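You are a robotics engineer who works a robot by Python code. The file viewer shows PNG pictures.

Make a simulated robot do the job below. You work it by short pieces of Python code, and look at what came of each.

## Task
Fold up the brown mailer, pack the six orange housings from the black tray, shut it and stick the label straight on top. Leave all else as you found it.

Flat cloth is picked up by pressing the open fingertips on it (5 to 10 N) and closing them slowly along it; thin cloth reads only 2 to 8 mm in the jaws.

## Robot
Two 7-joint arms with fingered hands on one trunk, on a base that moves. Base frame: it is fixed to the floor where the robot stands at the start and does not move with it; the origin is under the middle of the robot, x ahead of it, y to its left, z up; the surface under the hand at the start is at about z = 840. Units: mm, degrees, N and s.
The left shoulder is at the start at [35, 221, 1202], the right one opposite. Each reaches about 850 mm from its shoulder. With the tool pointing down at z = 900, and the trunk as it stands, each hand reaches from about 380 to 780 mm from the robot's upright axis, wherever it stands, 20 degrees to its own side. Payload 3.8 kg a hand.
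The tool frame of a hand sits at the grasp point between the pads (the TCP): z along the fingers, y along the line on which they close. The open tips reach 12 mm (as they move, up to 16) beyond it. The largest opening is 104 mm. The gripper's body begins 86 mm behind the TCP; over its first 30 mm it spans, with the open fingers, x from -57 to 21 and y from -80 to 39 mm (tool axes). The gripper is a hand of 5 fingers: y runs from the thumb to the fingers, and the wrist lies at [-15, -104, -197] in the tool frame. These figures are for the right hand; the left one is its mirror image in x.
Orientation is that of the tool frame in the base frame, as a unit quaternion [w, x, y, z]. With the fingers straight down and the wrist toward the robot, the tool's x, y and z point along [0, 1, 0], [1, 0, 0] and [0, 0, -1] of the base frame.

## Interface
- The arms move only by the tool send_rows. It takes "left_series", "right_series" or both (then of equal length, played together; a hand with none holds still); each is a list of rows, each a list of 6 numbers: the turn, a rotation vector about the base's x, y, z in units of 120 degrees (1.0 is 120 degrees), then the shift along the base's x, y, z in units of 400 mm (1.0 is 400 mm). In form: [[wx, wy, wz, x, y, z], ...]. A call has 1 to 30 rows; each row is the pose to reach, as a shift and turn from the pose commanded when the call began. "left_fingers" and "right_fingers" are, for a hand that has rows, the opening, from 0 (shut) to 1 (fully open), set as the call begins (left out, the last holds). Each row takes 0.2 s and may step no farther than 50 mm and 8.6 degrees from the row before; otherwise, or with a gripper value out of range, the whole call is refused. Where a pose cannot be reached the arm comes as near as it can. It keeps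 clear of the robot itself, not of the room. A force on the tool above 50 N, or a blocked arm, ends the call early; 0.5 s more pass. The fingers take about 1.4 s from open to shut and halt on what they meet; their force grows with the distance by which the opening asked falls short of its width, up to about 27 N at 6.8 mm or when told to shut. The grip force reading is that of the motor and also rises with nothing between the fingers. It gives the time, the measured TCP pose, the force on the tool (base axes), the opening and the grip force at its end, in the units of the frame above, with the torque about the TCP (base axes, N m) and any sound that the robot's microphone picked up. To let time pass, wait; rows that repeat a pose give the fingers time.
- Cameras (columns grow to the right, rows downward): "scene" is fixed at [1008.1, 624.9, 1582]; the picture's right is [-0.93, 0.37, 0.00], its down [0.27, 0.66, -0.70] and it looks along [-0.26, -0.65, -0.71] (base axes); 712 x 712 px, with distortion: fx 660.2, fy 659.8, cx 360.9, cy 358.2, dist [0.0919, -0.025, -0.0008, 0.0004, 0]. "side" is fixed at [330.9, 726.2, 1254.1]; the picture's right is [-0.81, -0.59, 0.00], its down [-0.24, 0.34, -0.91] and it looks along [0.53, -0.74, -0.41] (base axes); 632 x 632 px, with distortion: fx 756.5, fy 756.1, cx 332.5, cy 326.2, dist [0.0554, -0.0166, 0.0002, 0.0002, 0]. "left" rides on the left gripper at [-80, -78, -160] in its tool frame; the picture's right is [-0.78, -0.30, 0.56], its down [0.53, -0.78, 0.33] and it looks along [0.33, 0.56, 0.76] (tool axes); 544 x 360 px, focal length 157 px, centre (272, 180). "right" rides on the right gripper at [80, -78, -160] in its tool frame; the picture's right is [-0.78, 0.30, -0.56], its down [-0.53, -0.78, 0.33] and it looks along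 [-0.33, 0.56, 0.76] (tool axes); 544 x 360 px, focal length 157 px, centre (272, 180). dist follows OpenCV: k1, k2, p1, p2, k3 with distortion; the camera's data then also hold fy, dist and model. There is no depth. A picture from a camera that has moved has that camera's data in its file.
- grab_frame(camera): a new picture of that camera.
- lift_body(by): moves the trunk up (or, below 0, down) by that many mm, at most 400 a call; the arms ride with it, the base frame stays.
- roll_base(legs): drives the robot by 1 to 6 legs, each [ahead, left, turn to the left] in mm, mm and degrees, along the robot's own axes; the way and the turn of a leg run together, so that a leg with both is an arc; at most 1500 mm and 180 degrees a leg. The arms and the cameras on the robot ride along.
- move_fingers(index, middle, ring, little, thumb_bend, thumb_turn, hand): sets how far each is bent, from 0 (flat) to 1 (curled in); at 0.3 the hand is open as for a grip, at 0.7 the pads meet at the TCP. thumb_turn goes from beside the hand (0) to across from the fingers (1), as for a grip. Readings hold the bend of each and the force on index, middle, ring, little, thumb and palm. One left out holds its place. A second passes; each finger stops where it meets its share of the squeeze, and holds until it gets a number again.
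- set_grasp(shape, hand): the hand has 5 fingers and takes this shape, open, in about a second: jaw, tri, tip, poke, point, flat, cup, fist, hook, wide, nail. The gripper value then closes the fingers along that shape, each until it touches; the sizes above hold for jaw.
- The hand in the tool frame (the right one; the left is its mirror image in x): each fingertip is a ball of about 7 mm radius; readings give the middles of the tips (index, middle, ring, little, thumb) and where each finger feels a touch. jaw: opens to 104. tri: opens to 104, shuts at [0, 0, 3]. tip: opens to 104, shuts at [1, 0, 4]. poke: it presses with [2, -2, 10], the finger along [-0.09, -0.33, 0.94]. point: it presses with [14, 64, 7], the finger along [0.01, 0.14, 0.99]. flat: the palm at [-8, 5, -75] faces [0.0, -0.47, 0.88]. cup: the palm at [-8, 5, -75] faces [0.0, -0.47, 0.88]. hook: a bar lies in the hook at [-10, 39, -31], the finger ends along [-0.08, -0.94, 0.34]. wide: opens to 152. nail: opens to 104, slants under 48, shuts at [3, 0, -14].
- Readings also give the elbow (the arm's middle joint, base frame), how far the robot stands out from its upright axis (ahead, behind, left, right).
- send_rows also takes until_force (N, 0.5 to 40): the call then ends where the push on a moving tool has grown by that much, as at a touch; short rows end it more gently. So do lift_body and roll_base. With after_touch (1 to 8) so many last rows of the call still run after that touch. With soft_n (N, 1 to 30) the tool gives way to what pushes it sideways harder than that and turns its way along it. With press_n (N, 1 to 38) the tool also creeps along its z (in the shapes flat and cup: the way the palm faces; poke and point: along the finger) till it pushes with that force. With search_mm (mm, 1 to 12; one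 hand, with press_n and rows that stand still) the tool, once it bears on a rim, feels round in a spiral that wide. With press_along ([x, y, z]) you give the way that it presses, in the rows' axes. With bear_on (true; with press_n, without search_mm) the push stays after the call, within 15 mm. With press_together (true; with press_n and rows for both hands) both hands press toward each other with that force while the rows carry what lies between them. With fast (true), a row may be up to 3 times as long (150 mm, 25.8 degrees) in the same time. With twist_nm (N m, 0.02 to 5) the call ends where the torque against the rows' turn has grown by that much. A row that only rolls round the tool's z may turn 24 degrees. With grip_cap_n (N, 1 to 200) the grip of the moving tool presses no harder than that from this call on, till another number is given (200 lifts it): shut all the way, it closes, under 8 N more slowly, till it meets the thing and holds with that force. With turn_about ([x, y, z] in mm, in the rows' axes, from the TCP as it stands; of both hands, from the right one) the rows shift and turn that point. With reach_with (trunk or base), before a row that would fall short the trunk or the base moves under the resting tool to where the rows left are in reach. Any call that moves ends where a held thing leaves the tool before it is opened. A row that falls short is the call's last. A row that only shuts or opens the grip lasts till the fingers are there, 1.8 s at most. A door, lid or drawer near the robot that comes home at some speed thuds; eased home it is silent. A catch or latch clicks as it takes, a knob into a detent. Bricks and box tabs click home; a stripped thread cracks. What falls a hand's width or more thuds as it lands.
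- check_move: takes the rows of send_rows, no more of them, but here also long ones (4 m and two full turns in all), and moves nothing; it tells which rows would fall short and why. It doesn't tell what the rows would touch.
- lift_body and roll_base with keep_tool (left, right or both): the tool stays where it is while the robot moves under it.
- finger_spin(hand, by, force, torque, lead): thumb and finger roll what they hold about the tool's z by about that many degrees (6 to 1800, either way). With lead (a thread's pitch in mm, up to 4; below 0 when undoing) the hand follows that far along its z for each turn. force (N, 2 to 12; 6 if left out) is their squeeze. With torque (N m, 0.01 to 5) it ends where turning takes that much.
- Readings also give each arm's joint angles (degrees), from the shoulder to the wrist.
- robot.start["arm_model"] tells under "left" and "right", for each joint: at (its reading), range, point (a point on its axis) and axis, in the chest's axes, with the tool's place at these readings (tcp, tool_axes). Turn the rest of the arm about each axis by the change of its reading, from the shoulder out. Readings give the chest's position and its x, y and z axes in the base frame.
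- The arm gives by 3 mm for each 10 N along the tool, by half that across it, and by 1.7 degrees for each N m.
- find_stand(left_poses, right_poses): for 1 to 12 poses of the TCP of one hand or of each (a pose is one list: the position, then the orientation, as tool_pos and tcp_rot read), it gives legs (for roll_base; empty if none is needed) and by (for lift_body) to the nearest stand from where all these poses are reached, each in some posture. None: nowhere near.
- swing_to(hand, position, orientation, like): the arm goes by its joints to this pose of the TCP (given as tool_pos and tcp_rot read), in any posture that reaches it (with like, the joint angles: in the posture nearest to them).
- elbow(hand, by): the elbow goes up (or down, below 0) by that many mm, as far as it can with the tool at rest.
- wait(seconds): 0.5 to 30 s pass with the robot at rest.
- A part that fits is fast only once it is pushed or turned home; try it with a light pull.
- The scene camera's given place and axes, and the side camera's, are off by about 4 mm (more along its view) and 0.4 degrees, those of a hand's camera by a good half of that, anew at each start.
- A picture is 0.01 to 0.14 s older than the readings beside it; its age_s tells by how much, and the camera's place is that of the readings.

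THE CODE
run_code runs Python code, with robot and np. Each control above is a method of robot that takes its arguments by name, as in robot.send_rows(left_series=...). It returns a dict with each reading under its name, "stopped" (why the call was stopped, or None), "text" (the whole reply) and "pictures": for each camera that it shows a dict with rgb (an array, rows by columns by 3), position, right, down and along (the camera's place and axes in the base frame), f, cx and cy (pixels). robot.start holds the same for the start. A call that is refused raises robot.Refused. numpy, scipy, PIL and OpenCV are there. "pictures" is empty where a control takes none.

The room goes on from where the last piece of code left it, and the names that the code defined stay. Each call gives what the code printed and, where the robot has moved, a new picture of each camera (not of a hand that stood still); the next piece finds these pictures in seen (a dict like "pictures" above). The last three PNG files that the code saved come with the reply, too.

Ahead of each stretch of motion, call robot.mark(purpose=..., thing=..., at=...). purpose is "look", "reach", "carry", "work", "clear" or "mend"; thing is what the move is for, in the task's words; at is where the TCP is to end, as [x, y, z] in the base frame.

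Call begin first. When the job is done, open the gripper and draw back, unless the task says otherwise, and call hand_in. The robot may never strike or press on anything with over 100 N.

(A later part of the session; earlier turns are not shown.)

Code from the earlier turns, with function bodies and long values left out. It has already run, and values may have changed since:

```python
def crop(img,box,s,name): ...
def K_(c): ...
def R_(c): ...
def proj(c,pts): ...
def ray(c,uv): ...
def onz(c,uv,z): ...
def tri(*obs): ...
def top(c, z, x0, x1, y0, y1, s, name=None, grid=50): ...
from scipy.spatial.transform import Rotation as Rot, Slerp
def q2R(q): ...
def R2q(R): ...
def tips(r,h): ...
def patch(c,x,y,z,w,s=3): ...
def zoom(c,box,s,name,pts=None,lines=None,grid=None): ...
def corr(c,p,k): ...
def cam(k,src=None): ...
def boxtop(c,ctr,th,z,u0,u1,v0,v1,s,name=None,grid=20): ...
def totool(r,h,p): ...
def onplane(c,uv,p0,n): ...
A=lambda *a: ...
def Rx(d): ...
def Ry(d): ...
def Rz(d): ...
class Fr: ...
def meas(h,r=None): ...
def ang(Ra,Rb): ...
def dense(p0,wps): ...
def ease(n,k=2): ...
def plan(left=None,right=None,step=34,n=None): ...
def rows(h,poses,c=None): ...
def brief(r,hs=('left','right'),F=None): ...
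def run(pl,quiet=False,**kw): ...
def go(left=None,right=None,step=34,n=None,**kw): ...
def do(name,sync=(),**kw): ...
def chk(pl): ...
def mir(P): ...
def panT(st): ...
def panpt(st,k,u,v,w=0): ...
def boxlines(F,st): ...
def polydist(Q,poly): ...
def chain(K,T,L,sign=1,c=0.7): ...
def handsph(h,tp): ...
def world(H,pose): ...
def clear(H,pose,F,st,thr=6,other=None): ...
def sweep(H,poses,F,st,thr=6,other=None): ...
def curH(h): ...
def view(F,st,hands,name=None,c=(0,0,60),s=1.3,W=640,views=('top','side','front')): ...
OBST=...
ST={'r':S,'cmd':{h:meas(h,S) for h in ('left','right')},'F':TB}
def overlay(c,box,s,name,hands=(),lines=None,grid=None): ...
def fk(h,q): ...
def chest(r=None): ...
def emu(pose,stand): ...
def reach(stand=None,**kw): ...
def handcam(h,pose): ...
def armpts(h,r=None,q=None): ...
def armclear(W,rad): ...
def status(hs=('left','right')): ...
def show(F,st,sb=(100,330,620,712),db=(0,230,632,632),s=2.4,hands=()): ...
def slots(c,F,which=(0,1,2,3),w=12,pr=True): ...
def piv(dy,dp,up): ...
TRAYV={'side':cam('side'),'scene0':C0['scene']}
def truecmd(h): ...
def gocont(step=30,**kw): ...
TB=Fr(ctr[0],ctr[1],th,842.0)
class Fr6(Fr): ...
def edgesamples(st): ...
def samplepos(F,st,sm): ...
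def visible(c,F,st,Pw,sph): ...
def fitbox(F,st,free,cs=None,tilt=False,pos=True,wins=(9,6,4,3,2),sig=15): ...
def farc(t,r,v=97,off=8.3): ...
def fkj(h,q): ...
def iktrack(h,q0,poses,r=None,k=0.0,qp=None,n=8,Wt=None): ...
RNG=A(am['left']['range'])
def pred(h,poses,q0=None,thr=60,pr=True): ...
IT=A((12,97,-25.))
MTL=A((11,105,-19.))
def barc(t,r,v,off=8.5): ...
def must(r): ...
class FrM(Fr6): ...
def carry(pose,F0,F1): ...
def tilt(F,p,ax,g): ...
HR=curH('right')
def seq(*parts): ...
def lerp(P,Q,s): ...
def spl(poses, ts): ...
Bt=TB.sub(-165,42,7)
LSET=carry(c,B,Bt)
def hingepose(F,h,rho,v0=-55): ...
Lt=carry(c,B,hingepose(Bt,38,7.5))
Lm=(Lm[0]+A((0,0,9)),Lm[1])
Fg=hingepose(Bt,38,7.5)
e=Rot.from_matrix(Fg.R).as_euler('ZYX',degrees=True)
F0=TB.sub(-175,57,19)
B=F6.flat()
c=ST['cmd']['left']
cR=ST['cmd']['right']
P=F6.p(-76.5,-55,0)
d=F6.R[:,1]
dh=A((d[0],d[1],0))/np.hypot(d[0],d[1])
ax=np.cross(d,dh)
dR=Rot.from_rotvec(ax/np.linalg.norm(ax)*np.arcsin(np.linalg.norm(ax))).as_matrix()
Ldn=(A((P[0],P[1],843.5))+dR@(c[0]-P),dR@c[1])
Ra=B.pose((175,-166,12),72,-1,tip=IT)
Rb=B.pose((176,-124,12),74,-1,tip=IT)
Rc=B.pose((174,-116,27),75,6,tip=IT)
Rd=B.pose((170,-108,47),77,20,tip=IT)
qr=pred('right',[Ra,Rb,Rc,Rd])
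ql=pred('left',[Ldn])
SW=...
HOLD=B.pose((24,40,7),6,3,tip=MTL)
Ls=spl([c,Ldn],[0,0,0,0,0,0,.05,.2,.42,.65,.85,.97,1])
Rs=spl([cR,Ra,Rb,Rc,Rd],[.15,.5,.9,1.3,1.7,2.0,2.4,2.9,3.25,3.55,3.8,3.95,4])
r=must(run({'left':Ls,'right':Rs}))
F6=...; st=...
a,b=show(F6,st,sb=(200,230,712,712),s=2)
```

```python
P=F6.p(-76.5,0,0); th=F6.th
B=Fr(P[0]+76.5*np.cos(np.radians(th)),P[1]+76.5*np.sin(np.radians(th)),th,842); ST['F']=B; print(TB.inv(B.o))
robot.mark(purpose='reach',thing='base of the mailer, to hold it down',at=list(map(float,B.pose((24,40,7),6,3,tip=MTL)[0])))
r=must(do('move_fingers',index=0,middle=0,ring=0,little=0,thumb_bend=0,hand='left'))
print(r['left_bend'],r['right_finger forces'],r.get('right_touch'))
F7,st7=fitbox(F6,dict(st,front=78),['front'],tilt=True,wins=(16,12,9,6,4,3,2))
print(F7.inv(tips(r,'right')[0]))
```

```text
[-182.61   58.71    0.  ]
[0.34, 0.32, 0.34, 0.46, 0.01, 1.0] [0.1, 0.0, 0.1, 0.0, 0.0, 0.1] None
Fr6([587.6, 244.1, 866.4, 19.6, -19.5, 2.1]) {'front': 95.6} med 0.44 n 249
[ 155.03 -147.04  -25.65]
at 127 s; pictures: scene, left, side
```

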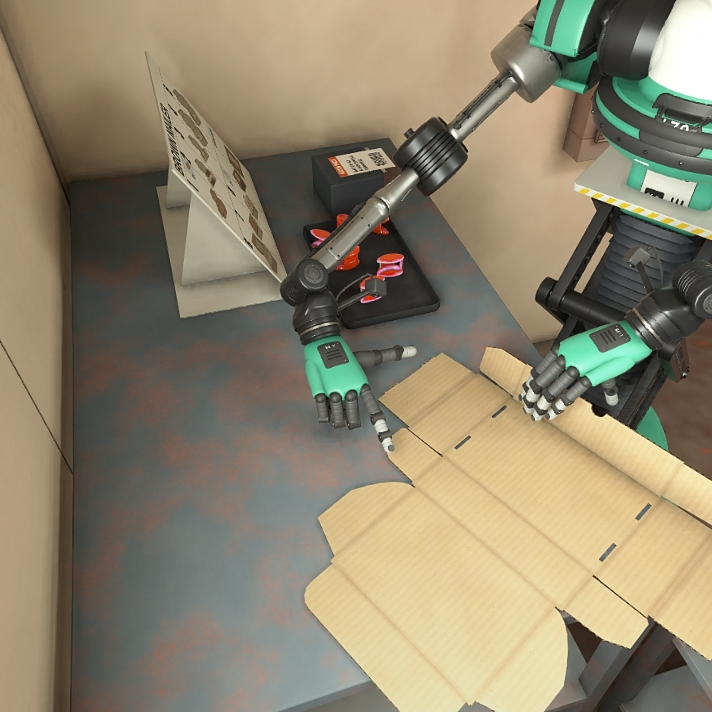

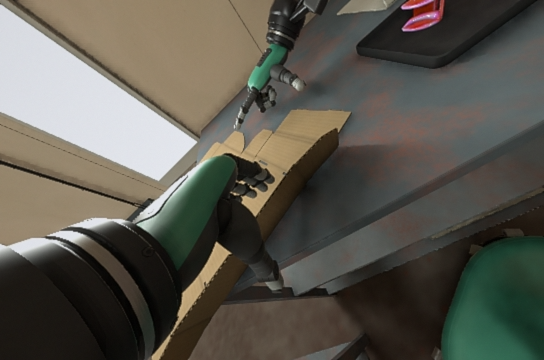

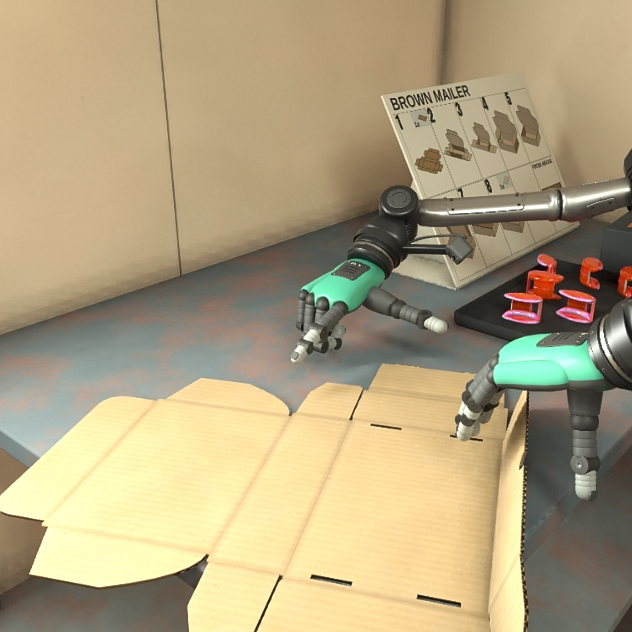

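```python
F6,st=fitbox(TB.sub(-195,85,29),dict(front=76,feL=-7,feR=-7),['front'],wins=(30,22,16,12,9,6,4,3,2))
B=F6.flat(); ST['F']=B; print(TB.inv(B.o),B.th+4.83)
r=ST['r']; print(r['left_bend'],B.inv(tips(r,'left')),B.inv(tips(r,'right')))
def fake(stand):
    # reading as if the robot stood at table-frame (u,v,heading)
    x,y,hd=ST['r']['robot x, y, heading']; p=TB.p(stand[0],stand[1],0); dR=Rz(stand[2]+TB.th-hd)
    r=dict(ST['r']); o=A((x,y,0)); n=A((p[0],p[1],0))
    r['chest position']=(n+dR@(A(r['chest position'])-o)).tolist(); r['chest axes']=(dR@A(r['chest axes']).T).T.tolist()
    return r,(lambda P:(n+dR@(P[0]-o),dR@P[1])),(lambda P:(o+dR.T@(P[0]-n),dR.T@P[1]))
def pred(h,poses,q0=None,thr=60,pr=True,r=None):
    r=r or ST['r']; q=A(r[h+'_joint angles']) if q0 is None else A(q0); qs=iktrack(h,q,poses,r=r); mn={}
    for qq in qs:
        for k,v in armclear(*armpts(h,r=r,q=qq)).items(): mn[k]=min(mn.get(k,999),v)
    mg=np.min([np.minimum(qq-RNG[:,0],RNG[:,1]-qq) for qq in qs],0)
    if pr: print(' ',h,'q_end',np.round(qs[-1]).astype(int).tolist(),'margin',np.round(mg).astype(int).tolist(),{k:v for k,v in mn.items() if v<thr})
    return qs[-1]
ITL=A((-12,97,-25.)); MTR=A((-11,105,-19.))
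B2=TB.sub(-178,-85,87)
def earp(side,wall,psi,a,b,wa,off=8.5):
    # finger centre on the outer face of an ear: a from its hinge, b above the wall's hinge, wall angle wa
    s={wall:wa,('fe' if wall=='front' else 'be')+side:psi}; k=('fe' if wall=='front' else 'be')+side
    return panpt(s,k,(-76.5-b) if wall=='front' else (76.5+b),(115.5+a)*(1 if side=='L' else -1),-off)
for stand in [(-650,-460,45),(-660,-420,40),(-690,-440,42)]:
    rf,fw,bw=fake(stand); print(stand)
    Rp=[B.pose((-86,-50,90),0,10),B.pose((-86,-50,40),0,10),B2.pose((-86,-50,40),12,10),B2.pose((24,-40,7),-10,3,tip=MTR)]
    pred('right',Rp,r=rf)
    Lp=[B2.pose((176,200,-10),-78,15,tip=ITL),B2.pose((176,125,-10),-78,15,tip=ITL)]+[B2.pose(barc(t,100,118),y,p,tip=ITL) for t,y,p in ((30,-80,15),(60,-83,12),(90,-88,6),(120,-85,3),(147,-80,3))]
    q=pred('left',Lp,r=rf)
    Le=[B2.pose(earp('L','back',ps,55,28,76),y,-18,tip=ITL) for ps,y in ((0,-88),(45,-75),(90,-60),(130,-50),(165,-45))]; q=pred('left',Le,q,r=rf)
    Lf=[B2.pose(earp('L','front',ps,55,28,76),y,-18,tip=ITL) for ps,y in ((0,-75),(45,-80),(90,-85),(130,-88),(165,-90))]; q=pred('left',Lf,q,r=rf)
    Lsd=[B2.pose(p,y,pt,tip=ITL) for p,y,pt in (((0,270,-12),-70,5),((0,230,-12),-70,5),((0,200,80),-80,5),((0,125,115),-85,0),((0,70,75),-90,-10),((0,100,20),-90,-25))]; q=pred('left',Lsd,q,r=rf)
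    reach(left=[bw(p) for p in Lp]); reach(left=[bw(p) for p in Le+Lf+Lsd]); reach(right=[bw(p) for p in Rp])
```

```text
Fr6([592.3, 247.9, 842.0, 21.6, 0.0, 0.0]) {'front': 75.3} med 0.45 n 486
[-184.07   73.02    0.  ] 26.382906923888626
[0.34, 0.32, 0.34, 0.46, 0.01, 1.0] [[ -51.52  -90.91   45.72]
 [ -40.42  -76.98   39.53]
 [ -35.75  -58.46   44.86]
 [ -38.79  -39.61   58.71]
 [-148.41   -2.88   36.95]] [[ 145.58 -153.08   46.91]
 [ 125.4  -263.31   33.55]
 [ 137.07 -271.89   35.93]
 [ 145.25 -275.39   43.17]
 [   4.59 -247.82   57.66]]
(-650, -460, 45)
  right q_end [36, 36, -42, 95, 44, -56, 5] margin [102, 18, 100, 49, 88, 26, 108] {'disp': 25}
  left q_end [38, 48, -51, 119, 43, -61, 20] margin [92, 67, 96, 25, 81, 54, 140] {'board1': 40, 'board2': 35, 'board3': 38}
  left q_end [57, 22, -58, 92, 40, -92, 51] margin [113, 45, 89, 35, 98, 22, 121] {}
  left q_end [58, 27, -62, 99, 54, -84, 13] margin [112, 50, 85, 16, 108, 26, 134] {}
  left q_end [63, 31, -65, 93, 62, -86, 5] margin [81, 54, 82, 11, 102, 29, 120] {}
every row is in reach
left fingertips at the last pose, as now bent (base frame): [[568.0, 170.0, 873.0], [572.0, 187.0, 867.0], [573.0, 205.0, 872.0], [564.0, 221.0, 889.0], [447.0, 219.0, 879.0]]
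every row is in reach
left fingertips at the last pose, as now bent (base frame): [[579.0, 176.0, 854.0], [584.0, 194.0, 848.0], [590.0, 211.0, 854.0], [592.0, 225.0, 874.0], [485.0, 240.0, 919.0]]
every row is in reach
right fingertips at the last pose, as now bent (base frame): [[742.0, 131.0, 855.0], [707.0, 25.0, 873.0], [718.0, 15.0, 877.0], [727.0, 12.0, 884.0], [594.0, 65.0, 905.0]]
(-660, -420, 40)
  right q_end [37, 37, -43, 95, 47, -56, 0] margin [103, 19, 98, 49, 85, 25, 111] {'disp': 40}
  left q_end [32, 49, -48, 126, 35, -64, 28] margin [84, 72, 99, 18, 97, 51, 144] {'board1': 39, 'board2': 35, 'board3': 38}
  left q_end [53, 23, -56, 99, 36, -96, 56] margin [110, 46, 91, 27, 101, 17, 116] {}
  left q_end [54, 28, -60, 105, 50, -87, 19] margin [108, 51, 86, 12, 112, 21, 127] {}
  left q_end [59, 34, -62, 101, 59, -88, 13] margin [75, 57, 85, 4, 105, 27, 107] {}
every row is in reach
left fingertips at the last pose, as now bent (base frame): [[544.0, 163.0, 873.0], [547.0, 181.0, 867.0], [546.0, 199.0, 872.0], [535.0, 214.0, 889.0], [419.0, 202.0, 879.0]]
every row is in reach
left fingertips at the last pose, as now bent (base frame): [[555.0, 171.0, 854.0], [558.0, 188.0, 848.0], [563.0, 206.0, 854.0], [564.0, 220.0, 874.0], [456.0, 226.0, 919.0]]
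every row is in reach
right fingertips at the last pose, as now bent (base frame): [[721.0, 139.0, 855.0], [695.0, 31.0, 873.0], [707.0, 22.0, 877.0], [716.0, 20.0, 884.0], [579.0, 61.0, 905.0]]
(-690, -440, 42)
  right q_end [40, 35, -42, 88, 50, -55, -4] margin [106, 20, 100, 56, 84, 29, 111] {'disp': 56}
  left q_end [39, 43, -51, 117, 38, -64, 23] margin [92, 65, 96, 27, 93, 51, 149] {'board1': 40, 'board2': 35, 'board3': 38}
  left q_end [58, 17, -58, 87, 37, -93, 52] margin [112, 40, 89, 37, 102, 21, 120] {}
  left q_end [58, 22, -62, 94, 52, -85, 14] margin [112, 45, 85, 21, 111, 23, 131] {}
  left q_end [64, 27, -64, 89, 60, -87, 8] margin [82, 50, 83, 11, 104, 28, 119] {}
every row is in reach
left fingertips at the last pose, as now bent (base frame): [[587.0, 162.0, 873.0], [591.0, 179.0, 867.0], [590.0, 197.0, 872.0], [580.0, 213.0, 889.0], [464.0, 204.0, 879.0]]
every row is in reach
left fingertips at the last pose, as now bent (base frame): [[598.0, 169.0, 854.0], [602.0, 187.0, 848.0], [607.0, 204.0, 854.0], [609.0, 218.0, 874.0], [501.0, 227.0, 919.0]]
every row is in reach
right fingertips at the last pose, as now bent (base frame): [[763.0, 132.0, 855.0], [733.0, 25.0, 873.0], [745.0, 15.0, 877.0], [754.0, 12.0, 884.0], [618.0, 58.0, 905.0]]
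at 127 s; pictures: scene, side
```

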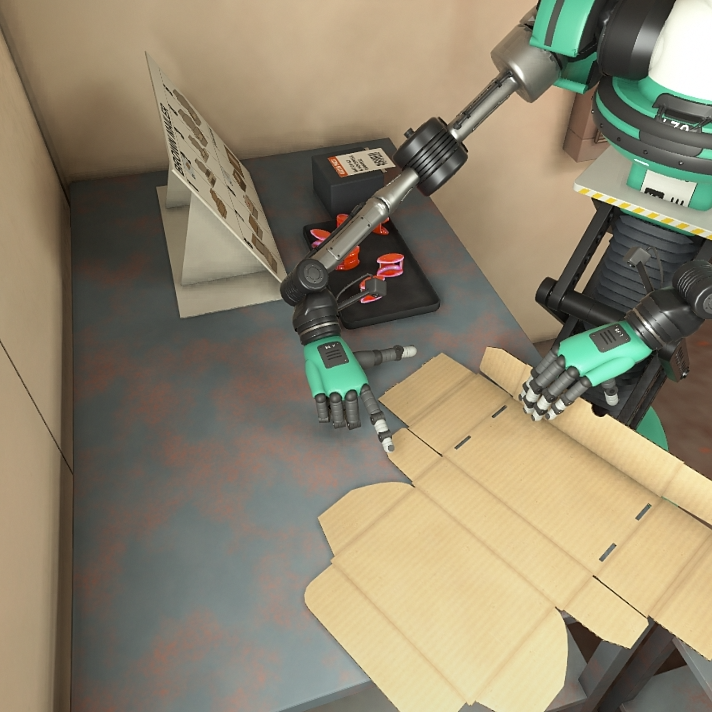

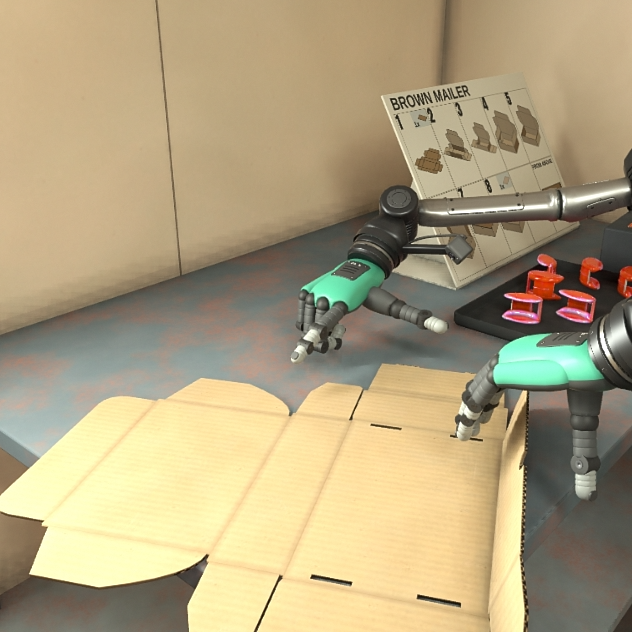

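```python
a=cam('scene')
crop(a['rgb'],(480,0,712,260),4,'a.png')
for uv in [(565,150),(580,160),(600,165),(572,90),(540,345),(555,335)]:
    print(uv,[np.round(TB.inv(onz(a,uv,z))[:2]) for z in (0,300,600)])
print(TB.inv(onz(a,(388,138),842)),TB.inv(onz(a,(72,182),842)))
from PIL import Image
l=robot.grab_frame(camera='left'); rr=robot.grab_frame(camera='right')
im=np.vstack([l['pictures']['left']['rgb'],rr['pictures']['right']['rgb']]); Image.fromarray(im).resize((1088,1440),Image.LANCZOS).save('b.png')
```

```text
(565, 150) [array([-1584., -2026.]), array([-1246., -1550.]), array([ -907., -1074.])]
(580, 160) [array([-1603., -1922.]), array([-1261., -1466.]), array([ -919., -1010.])]
(600, 165) [array([-1665., -1854.]), array([-1311., -1410.]), array([-958., -967.])]
(572, 90) [array([-1929., -2583.]), array([-1525., -2001.]), array([-1122., -1420.])]
(540, 345) [array([-855., -875.]), array([-655., -617.]), array([-455., -359.])]
(555, 335) [array([-927., -904.]), array([-713., -641.]), array([-500., -377.])]
[-280.18 -863.7     0.  ] [ 406.74 -867.62    0.  ]
at 127 s; pictures: a.png, b.png
```

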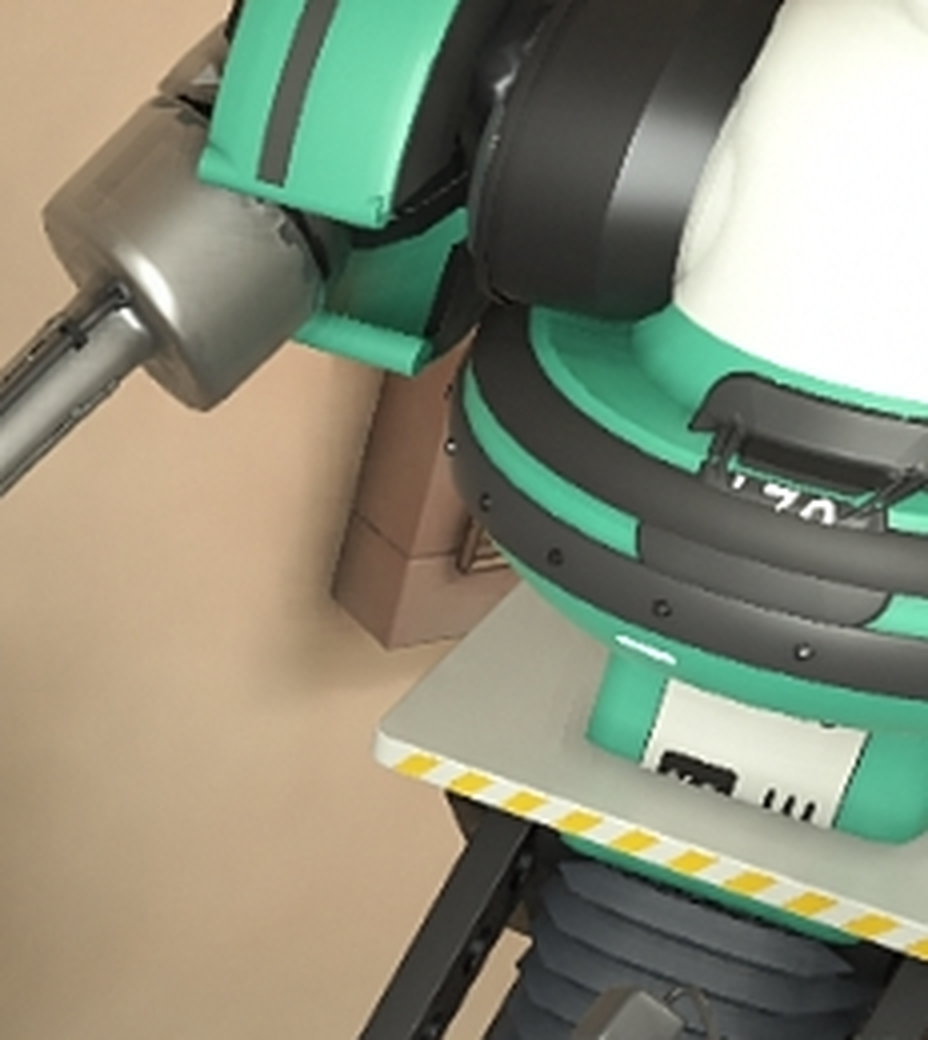

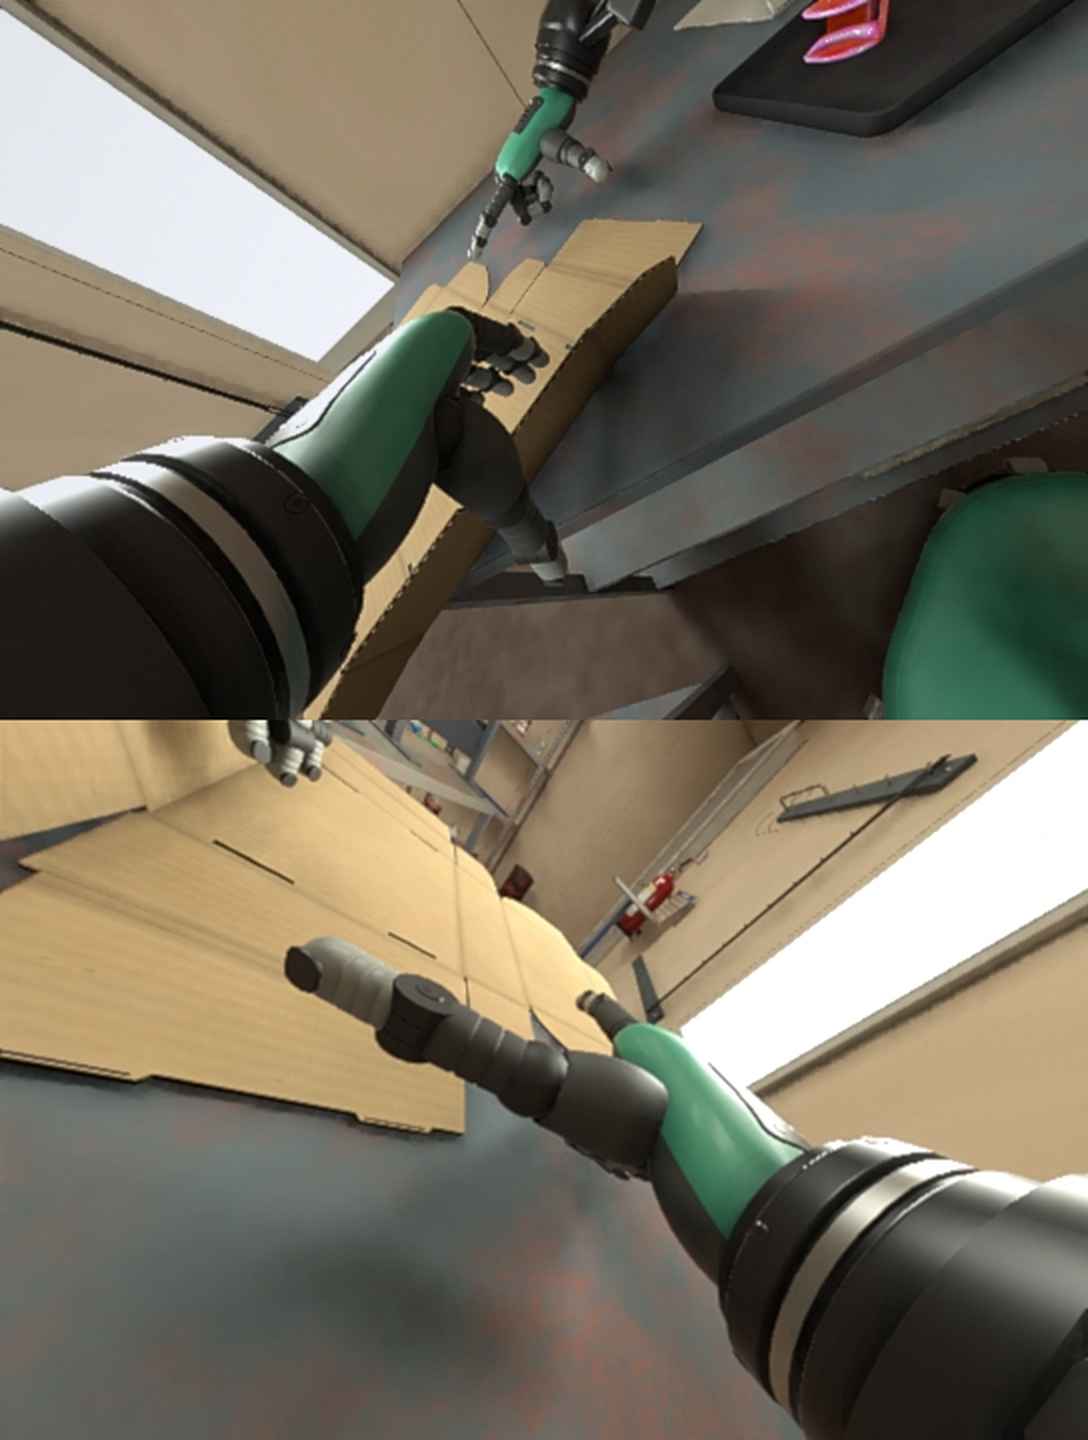

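```python
OBST['rwall']=((-1500,-1000,-842),(500,-872,1200)); OBST['cabinet']=((-1400,-880,-130),(-755,-770,600))
stand=(-722,-398,38)
rf,fw,bw=fake(stand)
cL=truecmd('left'); cR=ST['cmd']['right']
L1=(cL[0]+A((0,0,66)),cL[1]); 
R1=(cR[0]+A((0,0,105))+TB.R@A((-10,-10,0)),TB.rot(78,12))
ql=pred('left',[L1]); qr=pred('right',[R1])
print('after drive',np.round(TB.inv(fw(L1)[0])),np.round(TB.inv(fw(R1)[0])))
Rp=[B.pose((-86,-50,95),0,10),B.pose((-86,-50,40),0,10),B2.pose((-86,-50,40),12,10),B2.pose((24,-40,7),-10,3,tip=MTR)]
pred('right',Rp,qr,r=rf)
Lp=[B2.pose((176,215,70),-72,10,tip=ITL),B2.pose((176,200,-10),-72,15,tip=ITL),B2.pose((176,125,-10),-72,15,tip=ITL)]+[B2.pose(barc(t,100,118),y,p,tip=ITL) for t,y,p in ((30,-78,15),(60,-83,12),(90,-88,6),(120,-85,3),(147,-80,3))]
q=pred('left',Lp,ql,r=rf); q=pred('left',Le,q,r=rf); q=pred('left',Lf,q,r=rf); q=pred('left',Lsd,q,r=rf)
x,y,hd=ST['r']['robot x, y, heading']; p=TB.p(stand[0],stand[1],0); dth=stand[2]+TB.th-hd
d=Rz(-(hd+dth/2))@A((p[0]-x,p[1]-y,0)); print(d,dth)
robot.mark(purpose='clear',thing='mailer',at=list(map(float,L1[0])))
r=must(gocont(left=[L1],right=[R1],step=36))
r=must(do('move_fingers',index=0,middle=0.95,ring=0.95,little=0.95,thumb_bend=0.25,thumb_turn=0.0,hand='left'))
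r=must(do('set_grasp',shape='jaw',hand='right'))
print(np.round(TB.inv(tips(r,'left'))),np.round(TB.inv(tips(r,'right'))))
robot.mark(purpose='reach',thing='mailer, from the new stand',at=list(map(float,fw(R1)[0])))
r=do('roll_base',sync=('left','right'),legs=[[float(d[0]),float(d[1]),float(dth)]])
print(r['stopped'],r['robot x, y, heading'],TB.inv(A((*r['robot x, y, heading'][:2],842))),r['left_bend'],r['left_fingertips']); status()
```

```text
left q_end [34, 41, -40, 127, 39, -70, 22] margin [100, 64, 107, 17, 125, 45, 150] {'board1': 59, 'board2': 29, 'board3': 42}
  right q_end [54, 35, -40, 79, 70, -57, -23] margin [116, 58, 107, 65, 94, 58, 149] {}
after drive [-406.  -77.  106.] [-136. -122.   95.]
  right q_end [49, 41, -53, 84, 62, -49, -9] margin [113, 28, 92, 60, 73, 30, 109] {}
  left q_end [35, 36, -49, 118, 30, -70, 27] margin [80, 59, 98, 26, 110, 45, 145] {'board2': 48, 'board3': 46}
  left q_end [55, 12, -54, 86, 31, -96, 54] margin [112, 35, 93, 35, 108, 17, 118] {}
  left q_end [55, 17, -58, 93, 46, -88, 18] margin [109, 40, 87, 23, 117, 17, 128] {}
  left q_end [60, 24, -60, 89, 55, -90, 12] margin [77, 47, 87, 9, 109, 25, 116] {}
[-160.63    9.06    0.  ] 5.065656240300811
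t 128.5 stopped: None
  left tcp [-93.94 -57.69 106.9 ] err [ 0.57 -0.14  0.76] 0.6deg F [ 0.72 -0.07 -0.9 ] gap 145.9 ff [0.0, 0.0, 0.1, 0.0, 0.1, 0.0] elb [-413.  250.  170.]
  right tcp [ 112.8  -237.94   97.2 ] err [ 0.16 -1.26  1.87] 0.3deg F [-0.13 -0.06 -0.7 ] gap 155.9 ff [0.0, 0.1, 0.0, 0.1, 0.0, 0.1] elb [-251. -510.  217.]
   left joints allow a turn about the tool's z of : [200.0, -70.0]
   right joints allow a turn about the tool's z of : [160.0, -60.0]
   stops so far : 2
[[-152.  -38.  148.]
 [-235.  -11.  108.]
 [-243.    6.  114.]
 [-251.   16.  128.]
 [-309.  -85.  118.]] [[  29.  -31.  107.]
 [  43.  -44.  102.]
 [  60.  -47.  105.]
 [  75.  -54.  121.]
 [   1. -145.   84.]]
None [15.8, -177.7, 33.2] [-722.64 -399.61    0.  ] [0.0, 0.92, 0.91, 0.92, 0.35, 0.02] [[-12.5, 96.4, -24.9], [8.2, -14.8, -42.2], [23.6, -19.5, -44.9], [32.8, -15.6, -53.8], [-108.3, -32.0, -82.1]]
  left q [33.9, 41.1, -39.4, 127.1, 38.7, -70.1, 21.8] {}
  right q [55.3, 35.6, -42.0, 78.4, 72.1, -56.5, -23.7] {}
at 133 s; pictures: scene, right, left, side
```

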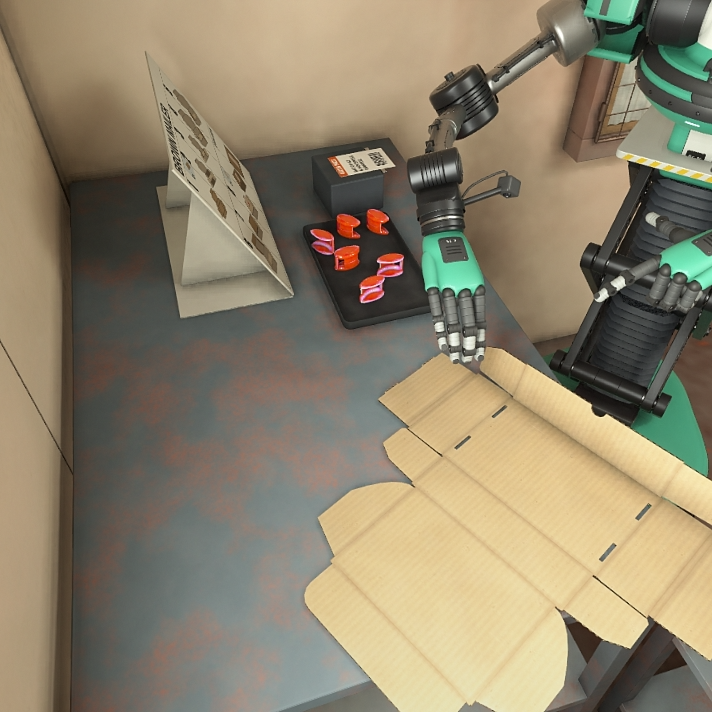

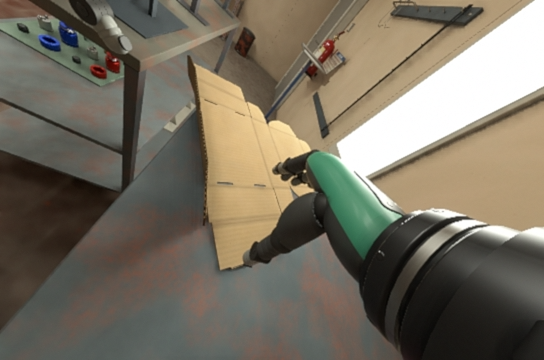

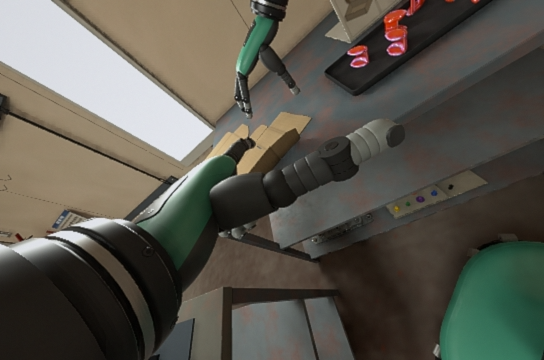

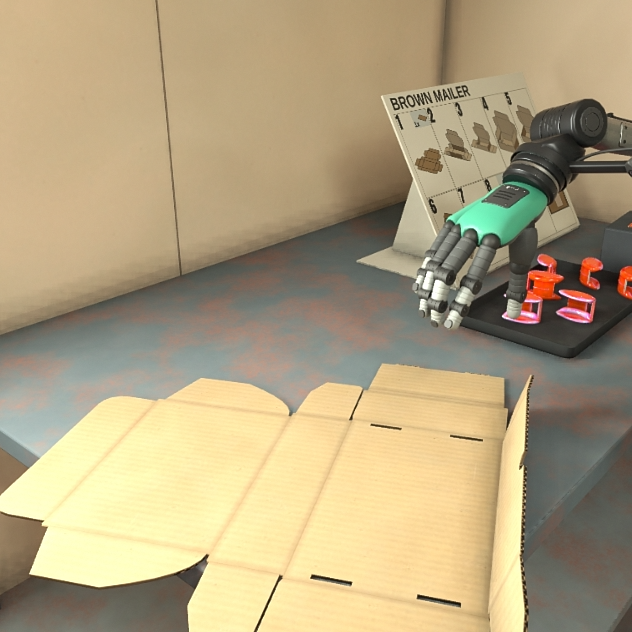

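```python
def allsph(h,H,pose,q=None):
    W=H[1]@pose[1].T+pose[0]; rad=H[2]
    if q is not None:
        Wa,ra=armpts(h,q=q); W=np.vstack([W,Wa]); rad=np.r_[rad,ra]
    return W,rad
def handdist(HL,Ls,HR,Rs):
    ql=iktrack('left',ST['r']['left_joint angles'],Ls); qr=iktrack('right',ST['r']['right_joint angles'],Rs); out=[]
    for l,rr,a_,b_ in zip(Ls,Rs,ql,qr):
        W1,r1=allsph('left',HL,l,a_); W2,r2=allsph('right',HR,rr,b_)
        out.append(int((np.linalg.norm(W1[:,None]-W2[None],axis=2)-r1[:,None]-r2[None]).min()))
    return out
def smooth(n):
    t=np.linspace(0,1,n+1)[1:]; return 0.5*(t*t*(3-2*t))+0.5*t
cL=truecmd('left'); cR=truecmd('right'); HL=curH('left'); HR=curH('right')
Lw=B2.pose((176,215,110),-72,5,tip=ITL)
R1=B.pose((-80,-62,92),8,10); Rg=B.pose((-85.5,-48,39),0,11)
n=14
Ls=spl([cL,Lw],np.minimum(1,np.r_[smooth(9),np.ones(n-9)])); Rs=spl([cR,R1,Rg],np.r_[smooth(n)[:10]/smooth(n)[9],1.3,1.62,1.88,2])
print(handdist(HL,Ls,HR,Rs)); pred('left',Ls); pred('right',Rs); print(sweep(HR,Rs,B,st,thr=6)); print(sweep(HL,Ls,B,st,thr=20))
chk({'left':Ls,'right':Rs})
robot.mark(purpose='reach',thing='front wall of the mailer',at=list(map(float,Rg[0])))
r=must(run({'left':Ls,'right':Rs},right_fingers=0.6))
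r=must(run({'right':[ST['cmd']['right']]*1},right_fingers=0))
print(r['right_fingertips'],r['right_finger forces'])
```

```text
[154, 158, 163, 163, 155, 146, 138, 129, 121, 111, 95, 78, 65, 59]
  left q_end [24, 61, -25, 118, 53, -59, 16] margin [90, 66, 109, 17, 111, 45, 150] {}
  right q_end [53, 5, -57, 75, -1, -78, 65] margin [114, 28, 90, 54, 96, 36, 107] {}
near: {}
{}
near: {}
{}
check: every row is in reach
left fingertips at the last pose, as now bent (base frame): [[395.0, 293.0, 951.0], [281.0, 294.0, 959.0], [274.0, 308.0, 962.0], [275.0, 317.0, 970.0], [282.0, 175.0, 998.0]]
right fingertips at the last pose, as now bent (base frame): [[583.0, 199.0, 890.0], [589.0, 183.0, 889.0], [595.0, 167.0, 893.0], [595.0, 151.0, 911.0], [477.0, 151.0, 868.0]]
t 136.1 stopped: None
  left tcp [-255.16  144.15   77.  ] err [ 0.82 -0.86  0.36] 0.4deg F [-0.11  0.8  -1.1 ] gap 155.6 ff [0.0, 0.0, 0.0, 0.1, 0.0, 0.1] elb [-677.  298.  218.]
  right tcp [-85.15 -47.4   41.2 ] err [0.35 0.6  2.2 ] 0.1deg F [-0.11 -0.82  0.  ] gap 62.1 ff [0.0, 0.0, 0.1, 0.0, 0.0, 0.1] elb [-387. -347.  178.]
   left joints allow a turn about the tool's z of : [190.0, -80.0]
   right joints allow a turn about the tool's z of : [60.0, -110.0]
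   stops so far : 2
t 139.8 stopped: None
  right tcp [-85.39 -46.66  41.  ] err [0.11 1.34 2.  ] 0.3deg F [ 0.39  0.71 -0.2 ] gap 0.2 ff [15.4, 6.1, 2.6, 0.0, 24.0, 0.0] elb [-388. -350.  178.]
   left_mean force : [0.02, 0.12, 0.09]
   right_mean force : [-0.18, -0.03, -0.03]
   right_touch : [[8.5, 0.9, 2.9], [-9.4, -0.8, 2.9], [-27.2, -2.9, 0.2], None, [0.6, -2.7, 2.5]]
   right joints allow a turn about the tool's z of : [60.0, -110.0]
   stops so far : 2
[[6.6, 5.1, 3.4], [-10.5, 4.4, 3.3], [-26.9, 2.2, 0.1], [-43.0, 2.1, -11.9], [0.8, -6.8, 2.7]] [15.4, 6.1, 2.6, 0.0, 24.0, 0.0]
at 140 s; pictures: scene, right, left, side
```

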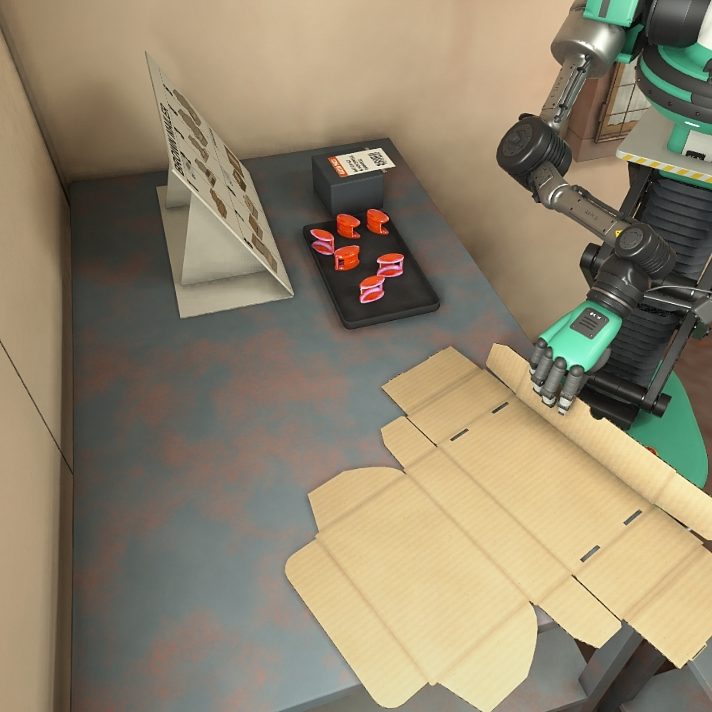

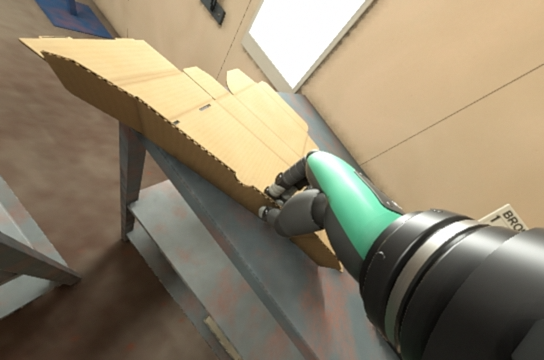

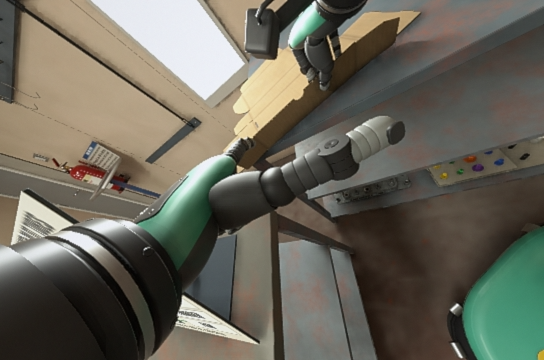

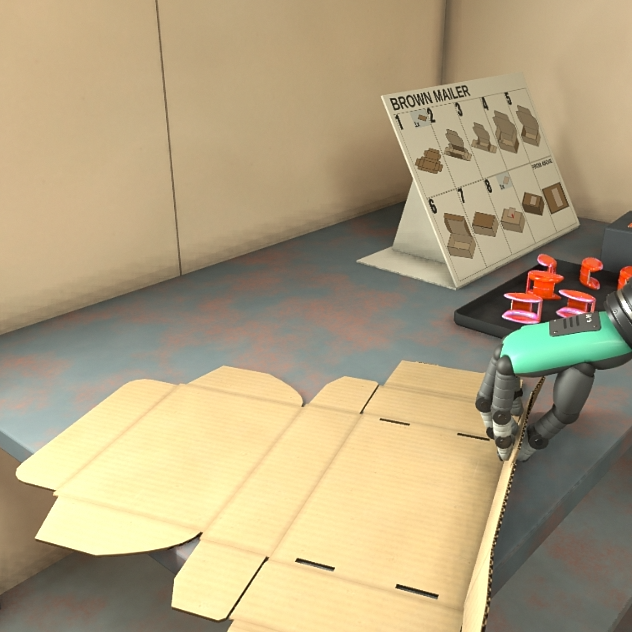

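```python
TRAYV['scene2']=cam('scene'); TRAYV['side2']=cam('side')
F6,st=fitbox(B.sub(2,-8,-6),dict(front=78,feL=-7,feR=-7),['front'],cs=[TRAYV['scene2'],TRAYV['side2']],wins=(22,16,12,9,6,4,3,2))
B=F6.flat(); print(TB.inv(B.o),B.th+4.83)
c=ST['cmd']['right']; E=carry(c,B,B2); E=(E[0],Rz(6)@E[1])
ts=smooth(16); Rs=[lerp(c,E,t) for t in ts]; Rs=[(p+A((0,0,5*np.sin(np.pi*min(1,t))**0.5 if t<1 else 0)),R) for (p,R),t in zip(Rs,ts)]
print(handdist(HL,[Lw]*16,HR,Rs)); pred('right',Rs); chk({'right':Rs})
for t in (0.25,.5,.75,1):
    P=lerp(c,E,t); dR=P[1]@c[1].T; Fm=FrM(P[0]+dR@(B.o-c[0]),dR@B.R); print(t,np.round(TB.inv(Fm.p(77,0,0))),clear(HL,Lw,Fm,st,thr=25),np.round(TB.inv(Fm.p(-92,-187,0))))
robot.mark(purpose='carry',thing='mailer blank, left side over the table edge',at=list(map(float,E[0])))
r=must(run({'right':Rs}))
F6,st=fitbox(B2,dict(front=78,feL=-7,feR=-7),['front'],wins=(30,22,16,12,9,6,4,3,2))
print(TB.inv(F6.o),F6.th+4.83)
a,b=show(F6,st,sb=(200,200,712,712),s=2)
```

```text
Fr6([599.8, 242.0, 842.0, 15.6, 0.0, 0.0]) {'front': 76.5} med 0.47 n 527
[-176.12   67.78    0.  ] 20.38547911789855
[71, 84, 89, 99, 114, 134, 158, 184, 211, 238, 265, 284, 292, 300, 307, 312]
  right q_end [54, 40, -48, 70, 94, -58, -53] margin [116, 31, 91, 54, 70, 38, 110] {}
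check: every row is in reach
right fingertips at the last pose, as now bent (base frame): [[615.0, 4.0, 878.0], [632.0, 4.0, 879.0], [649.0, 2.0, 882.0], [665.0, 1.0, 894.0], [621.0, -8.0, 878.0]]
0.25 [-116.   90.    0.] {} [-132. -161.    0.]
0.5 [-138.   72.    0.] {} [ -75. -172.    0.]
0.75 [-165.   38.    0.] {} [ -28. -174.    0.]
1 [-191.  -13.    0.] {} [   5. -172.    0.]
t 143.5 stopped: None
  right tcp [ -65.21 -243.54   39.2 ] err [-1.07 -0.62  0.2 ] 0.1deg F [ 0.76 -0.52  0.8 ] gap 0.2 ff [18.8, 5.3, 1.0, 0.0, 24.7, 0.1] elb [-391. -523.  219.]
   right_touch : [[6.9, 1.8, 4.3], [-10.9, -2.0, 3.3], [-26.1, -4.8, 0.4], None, [-0.2, -3.6, 1.9]]
   right joints allow a turn about the tool's z of : [190.0, -50.0]
   stops so far : 2
Fr6([587.6, 88.2, 842.0, 81.8, 0.0, 0.0]) {'front': 82.1} med 0.04 n 528
[-175.24  -86.49    0.  ] 86.59273698094275
at 143 s; pictures: scene, right, side, a.png, b.png
```

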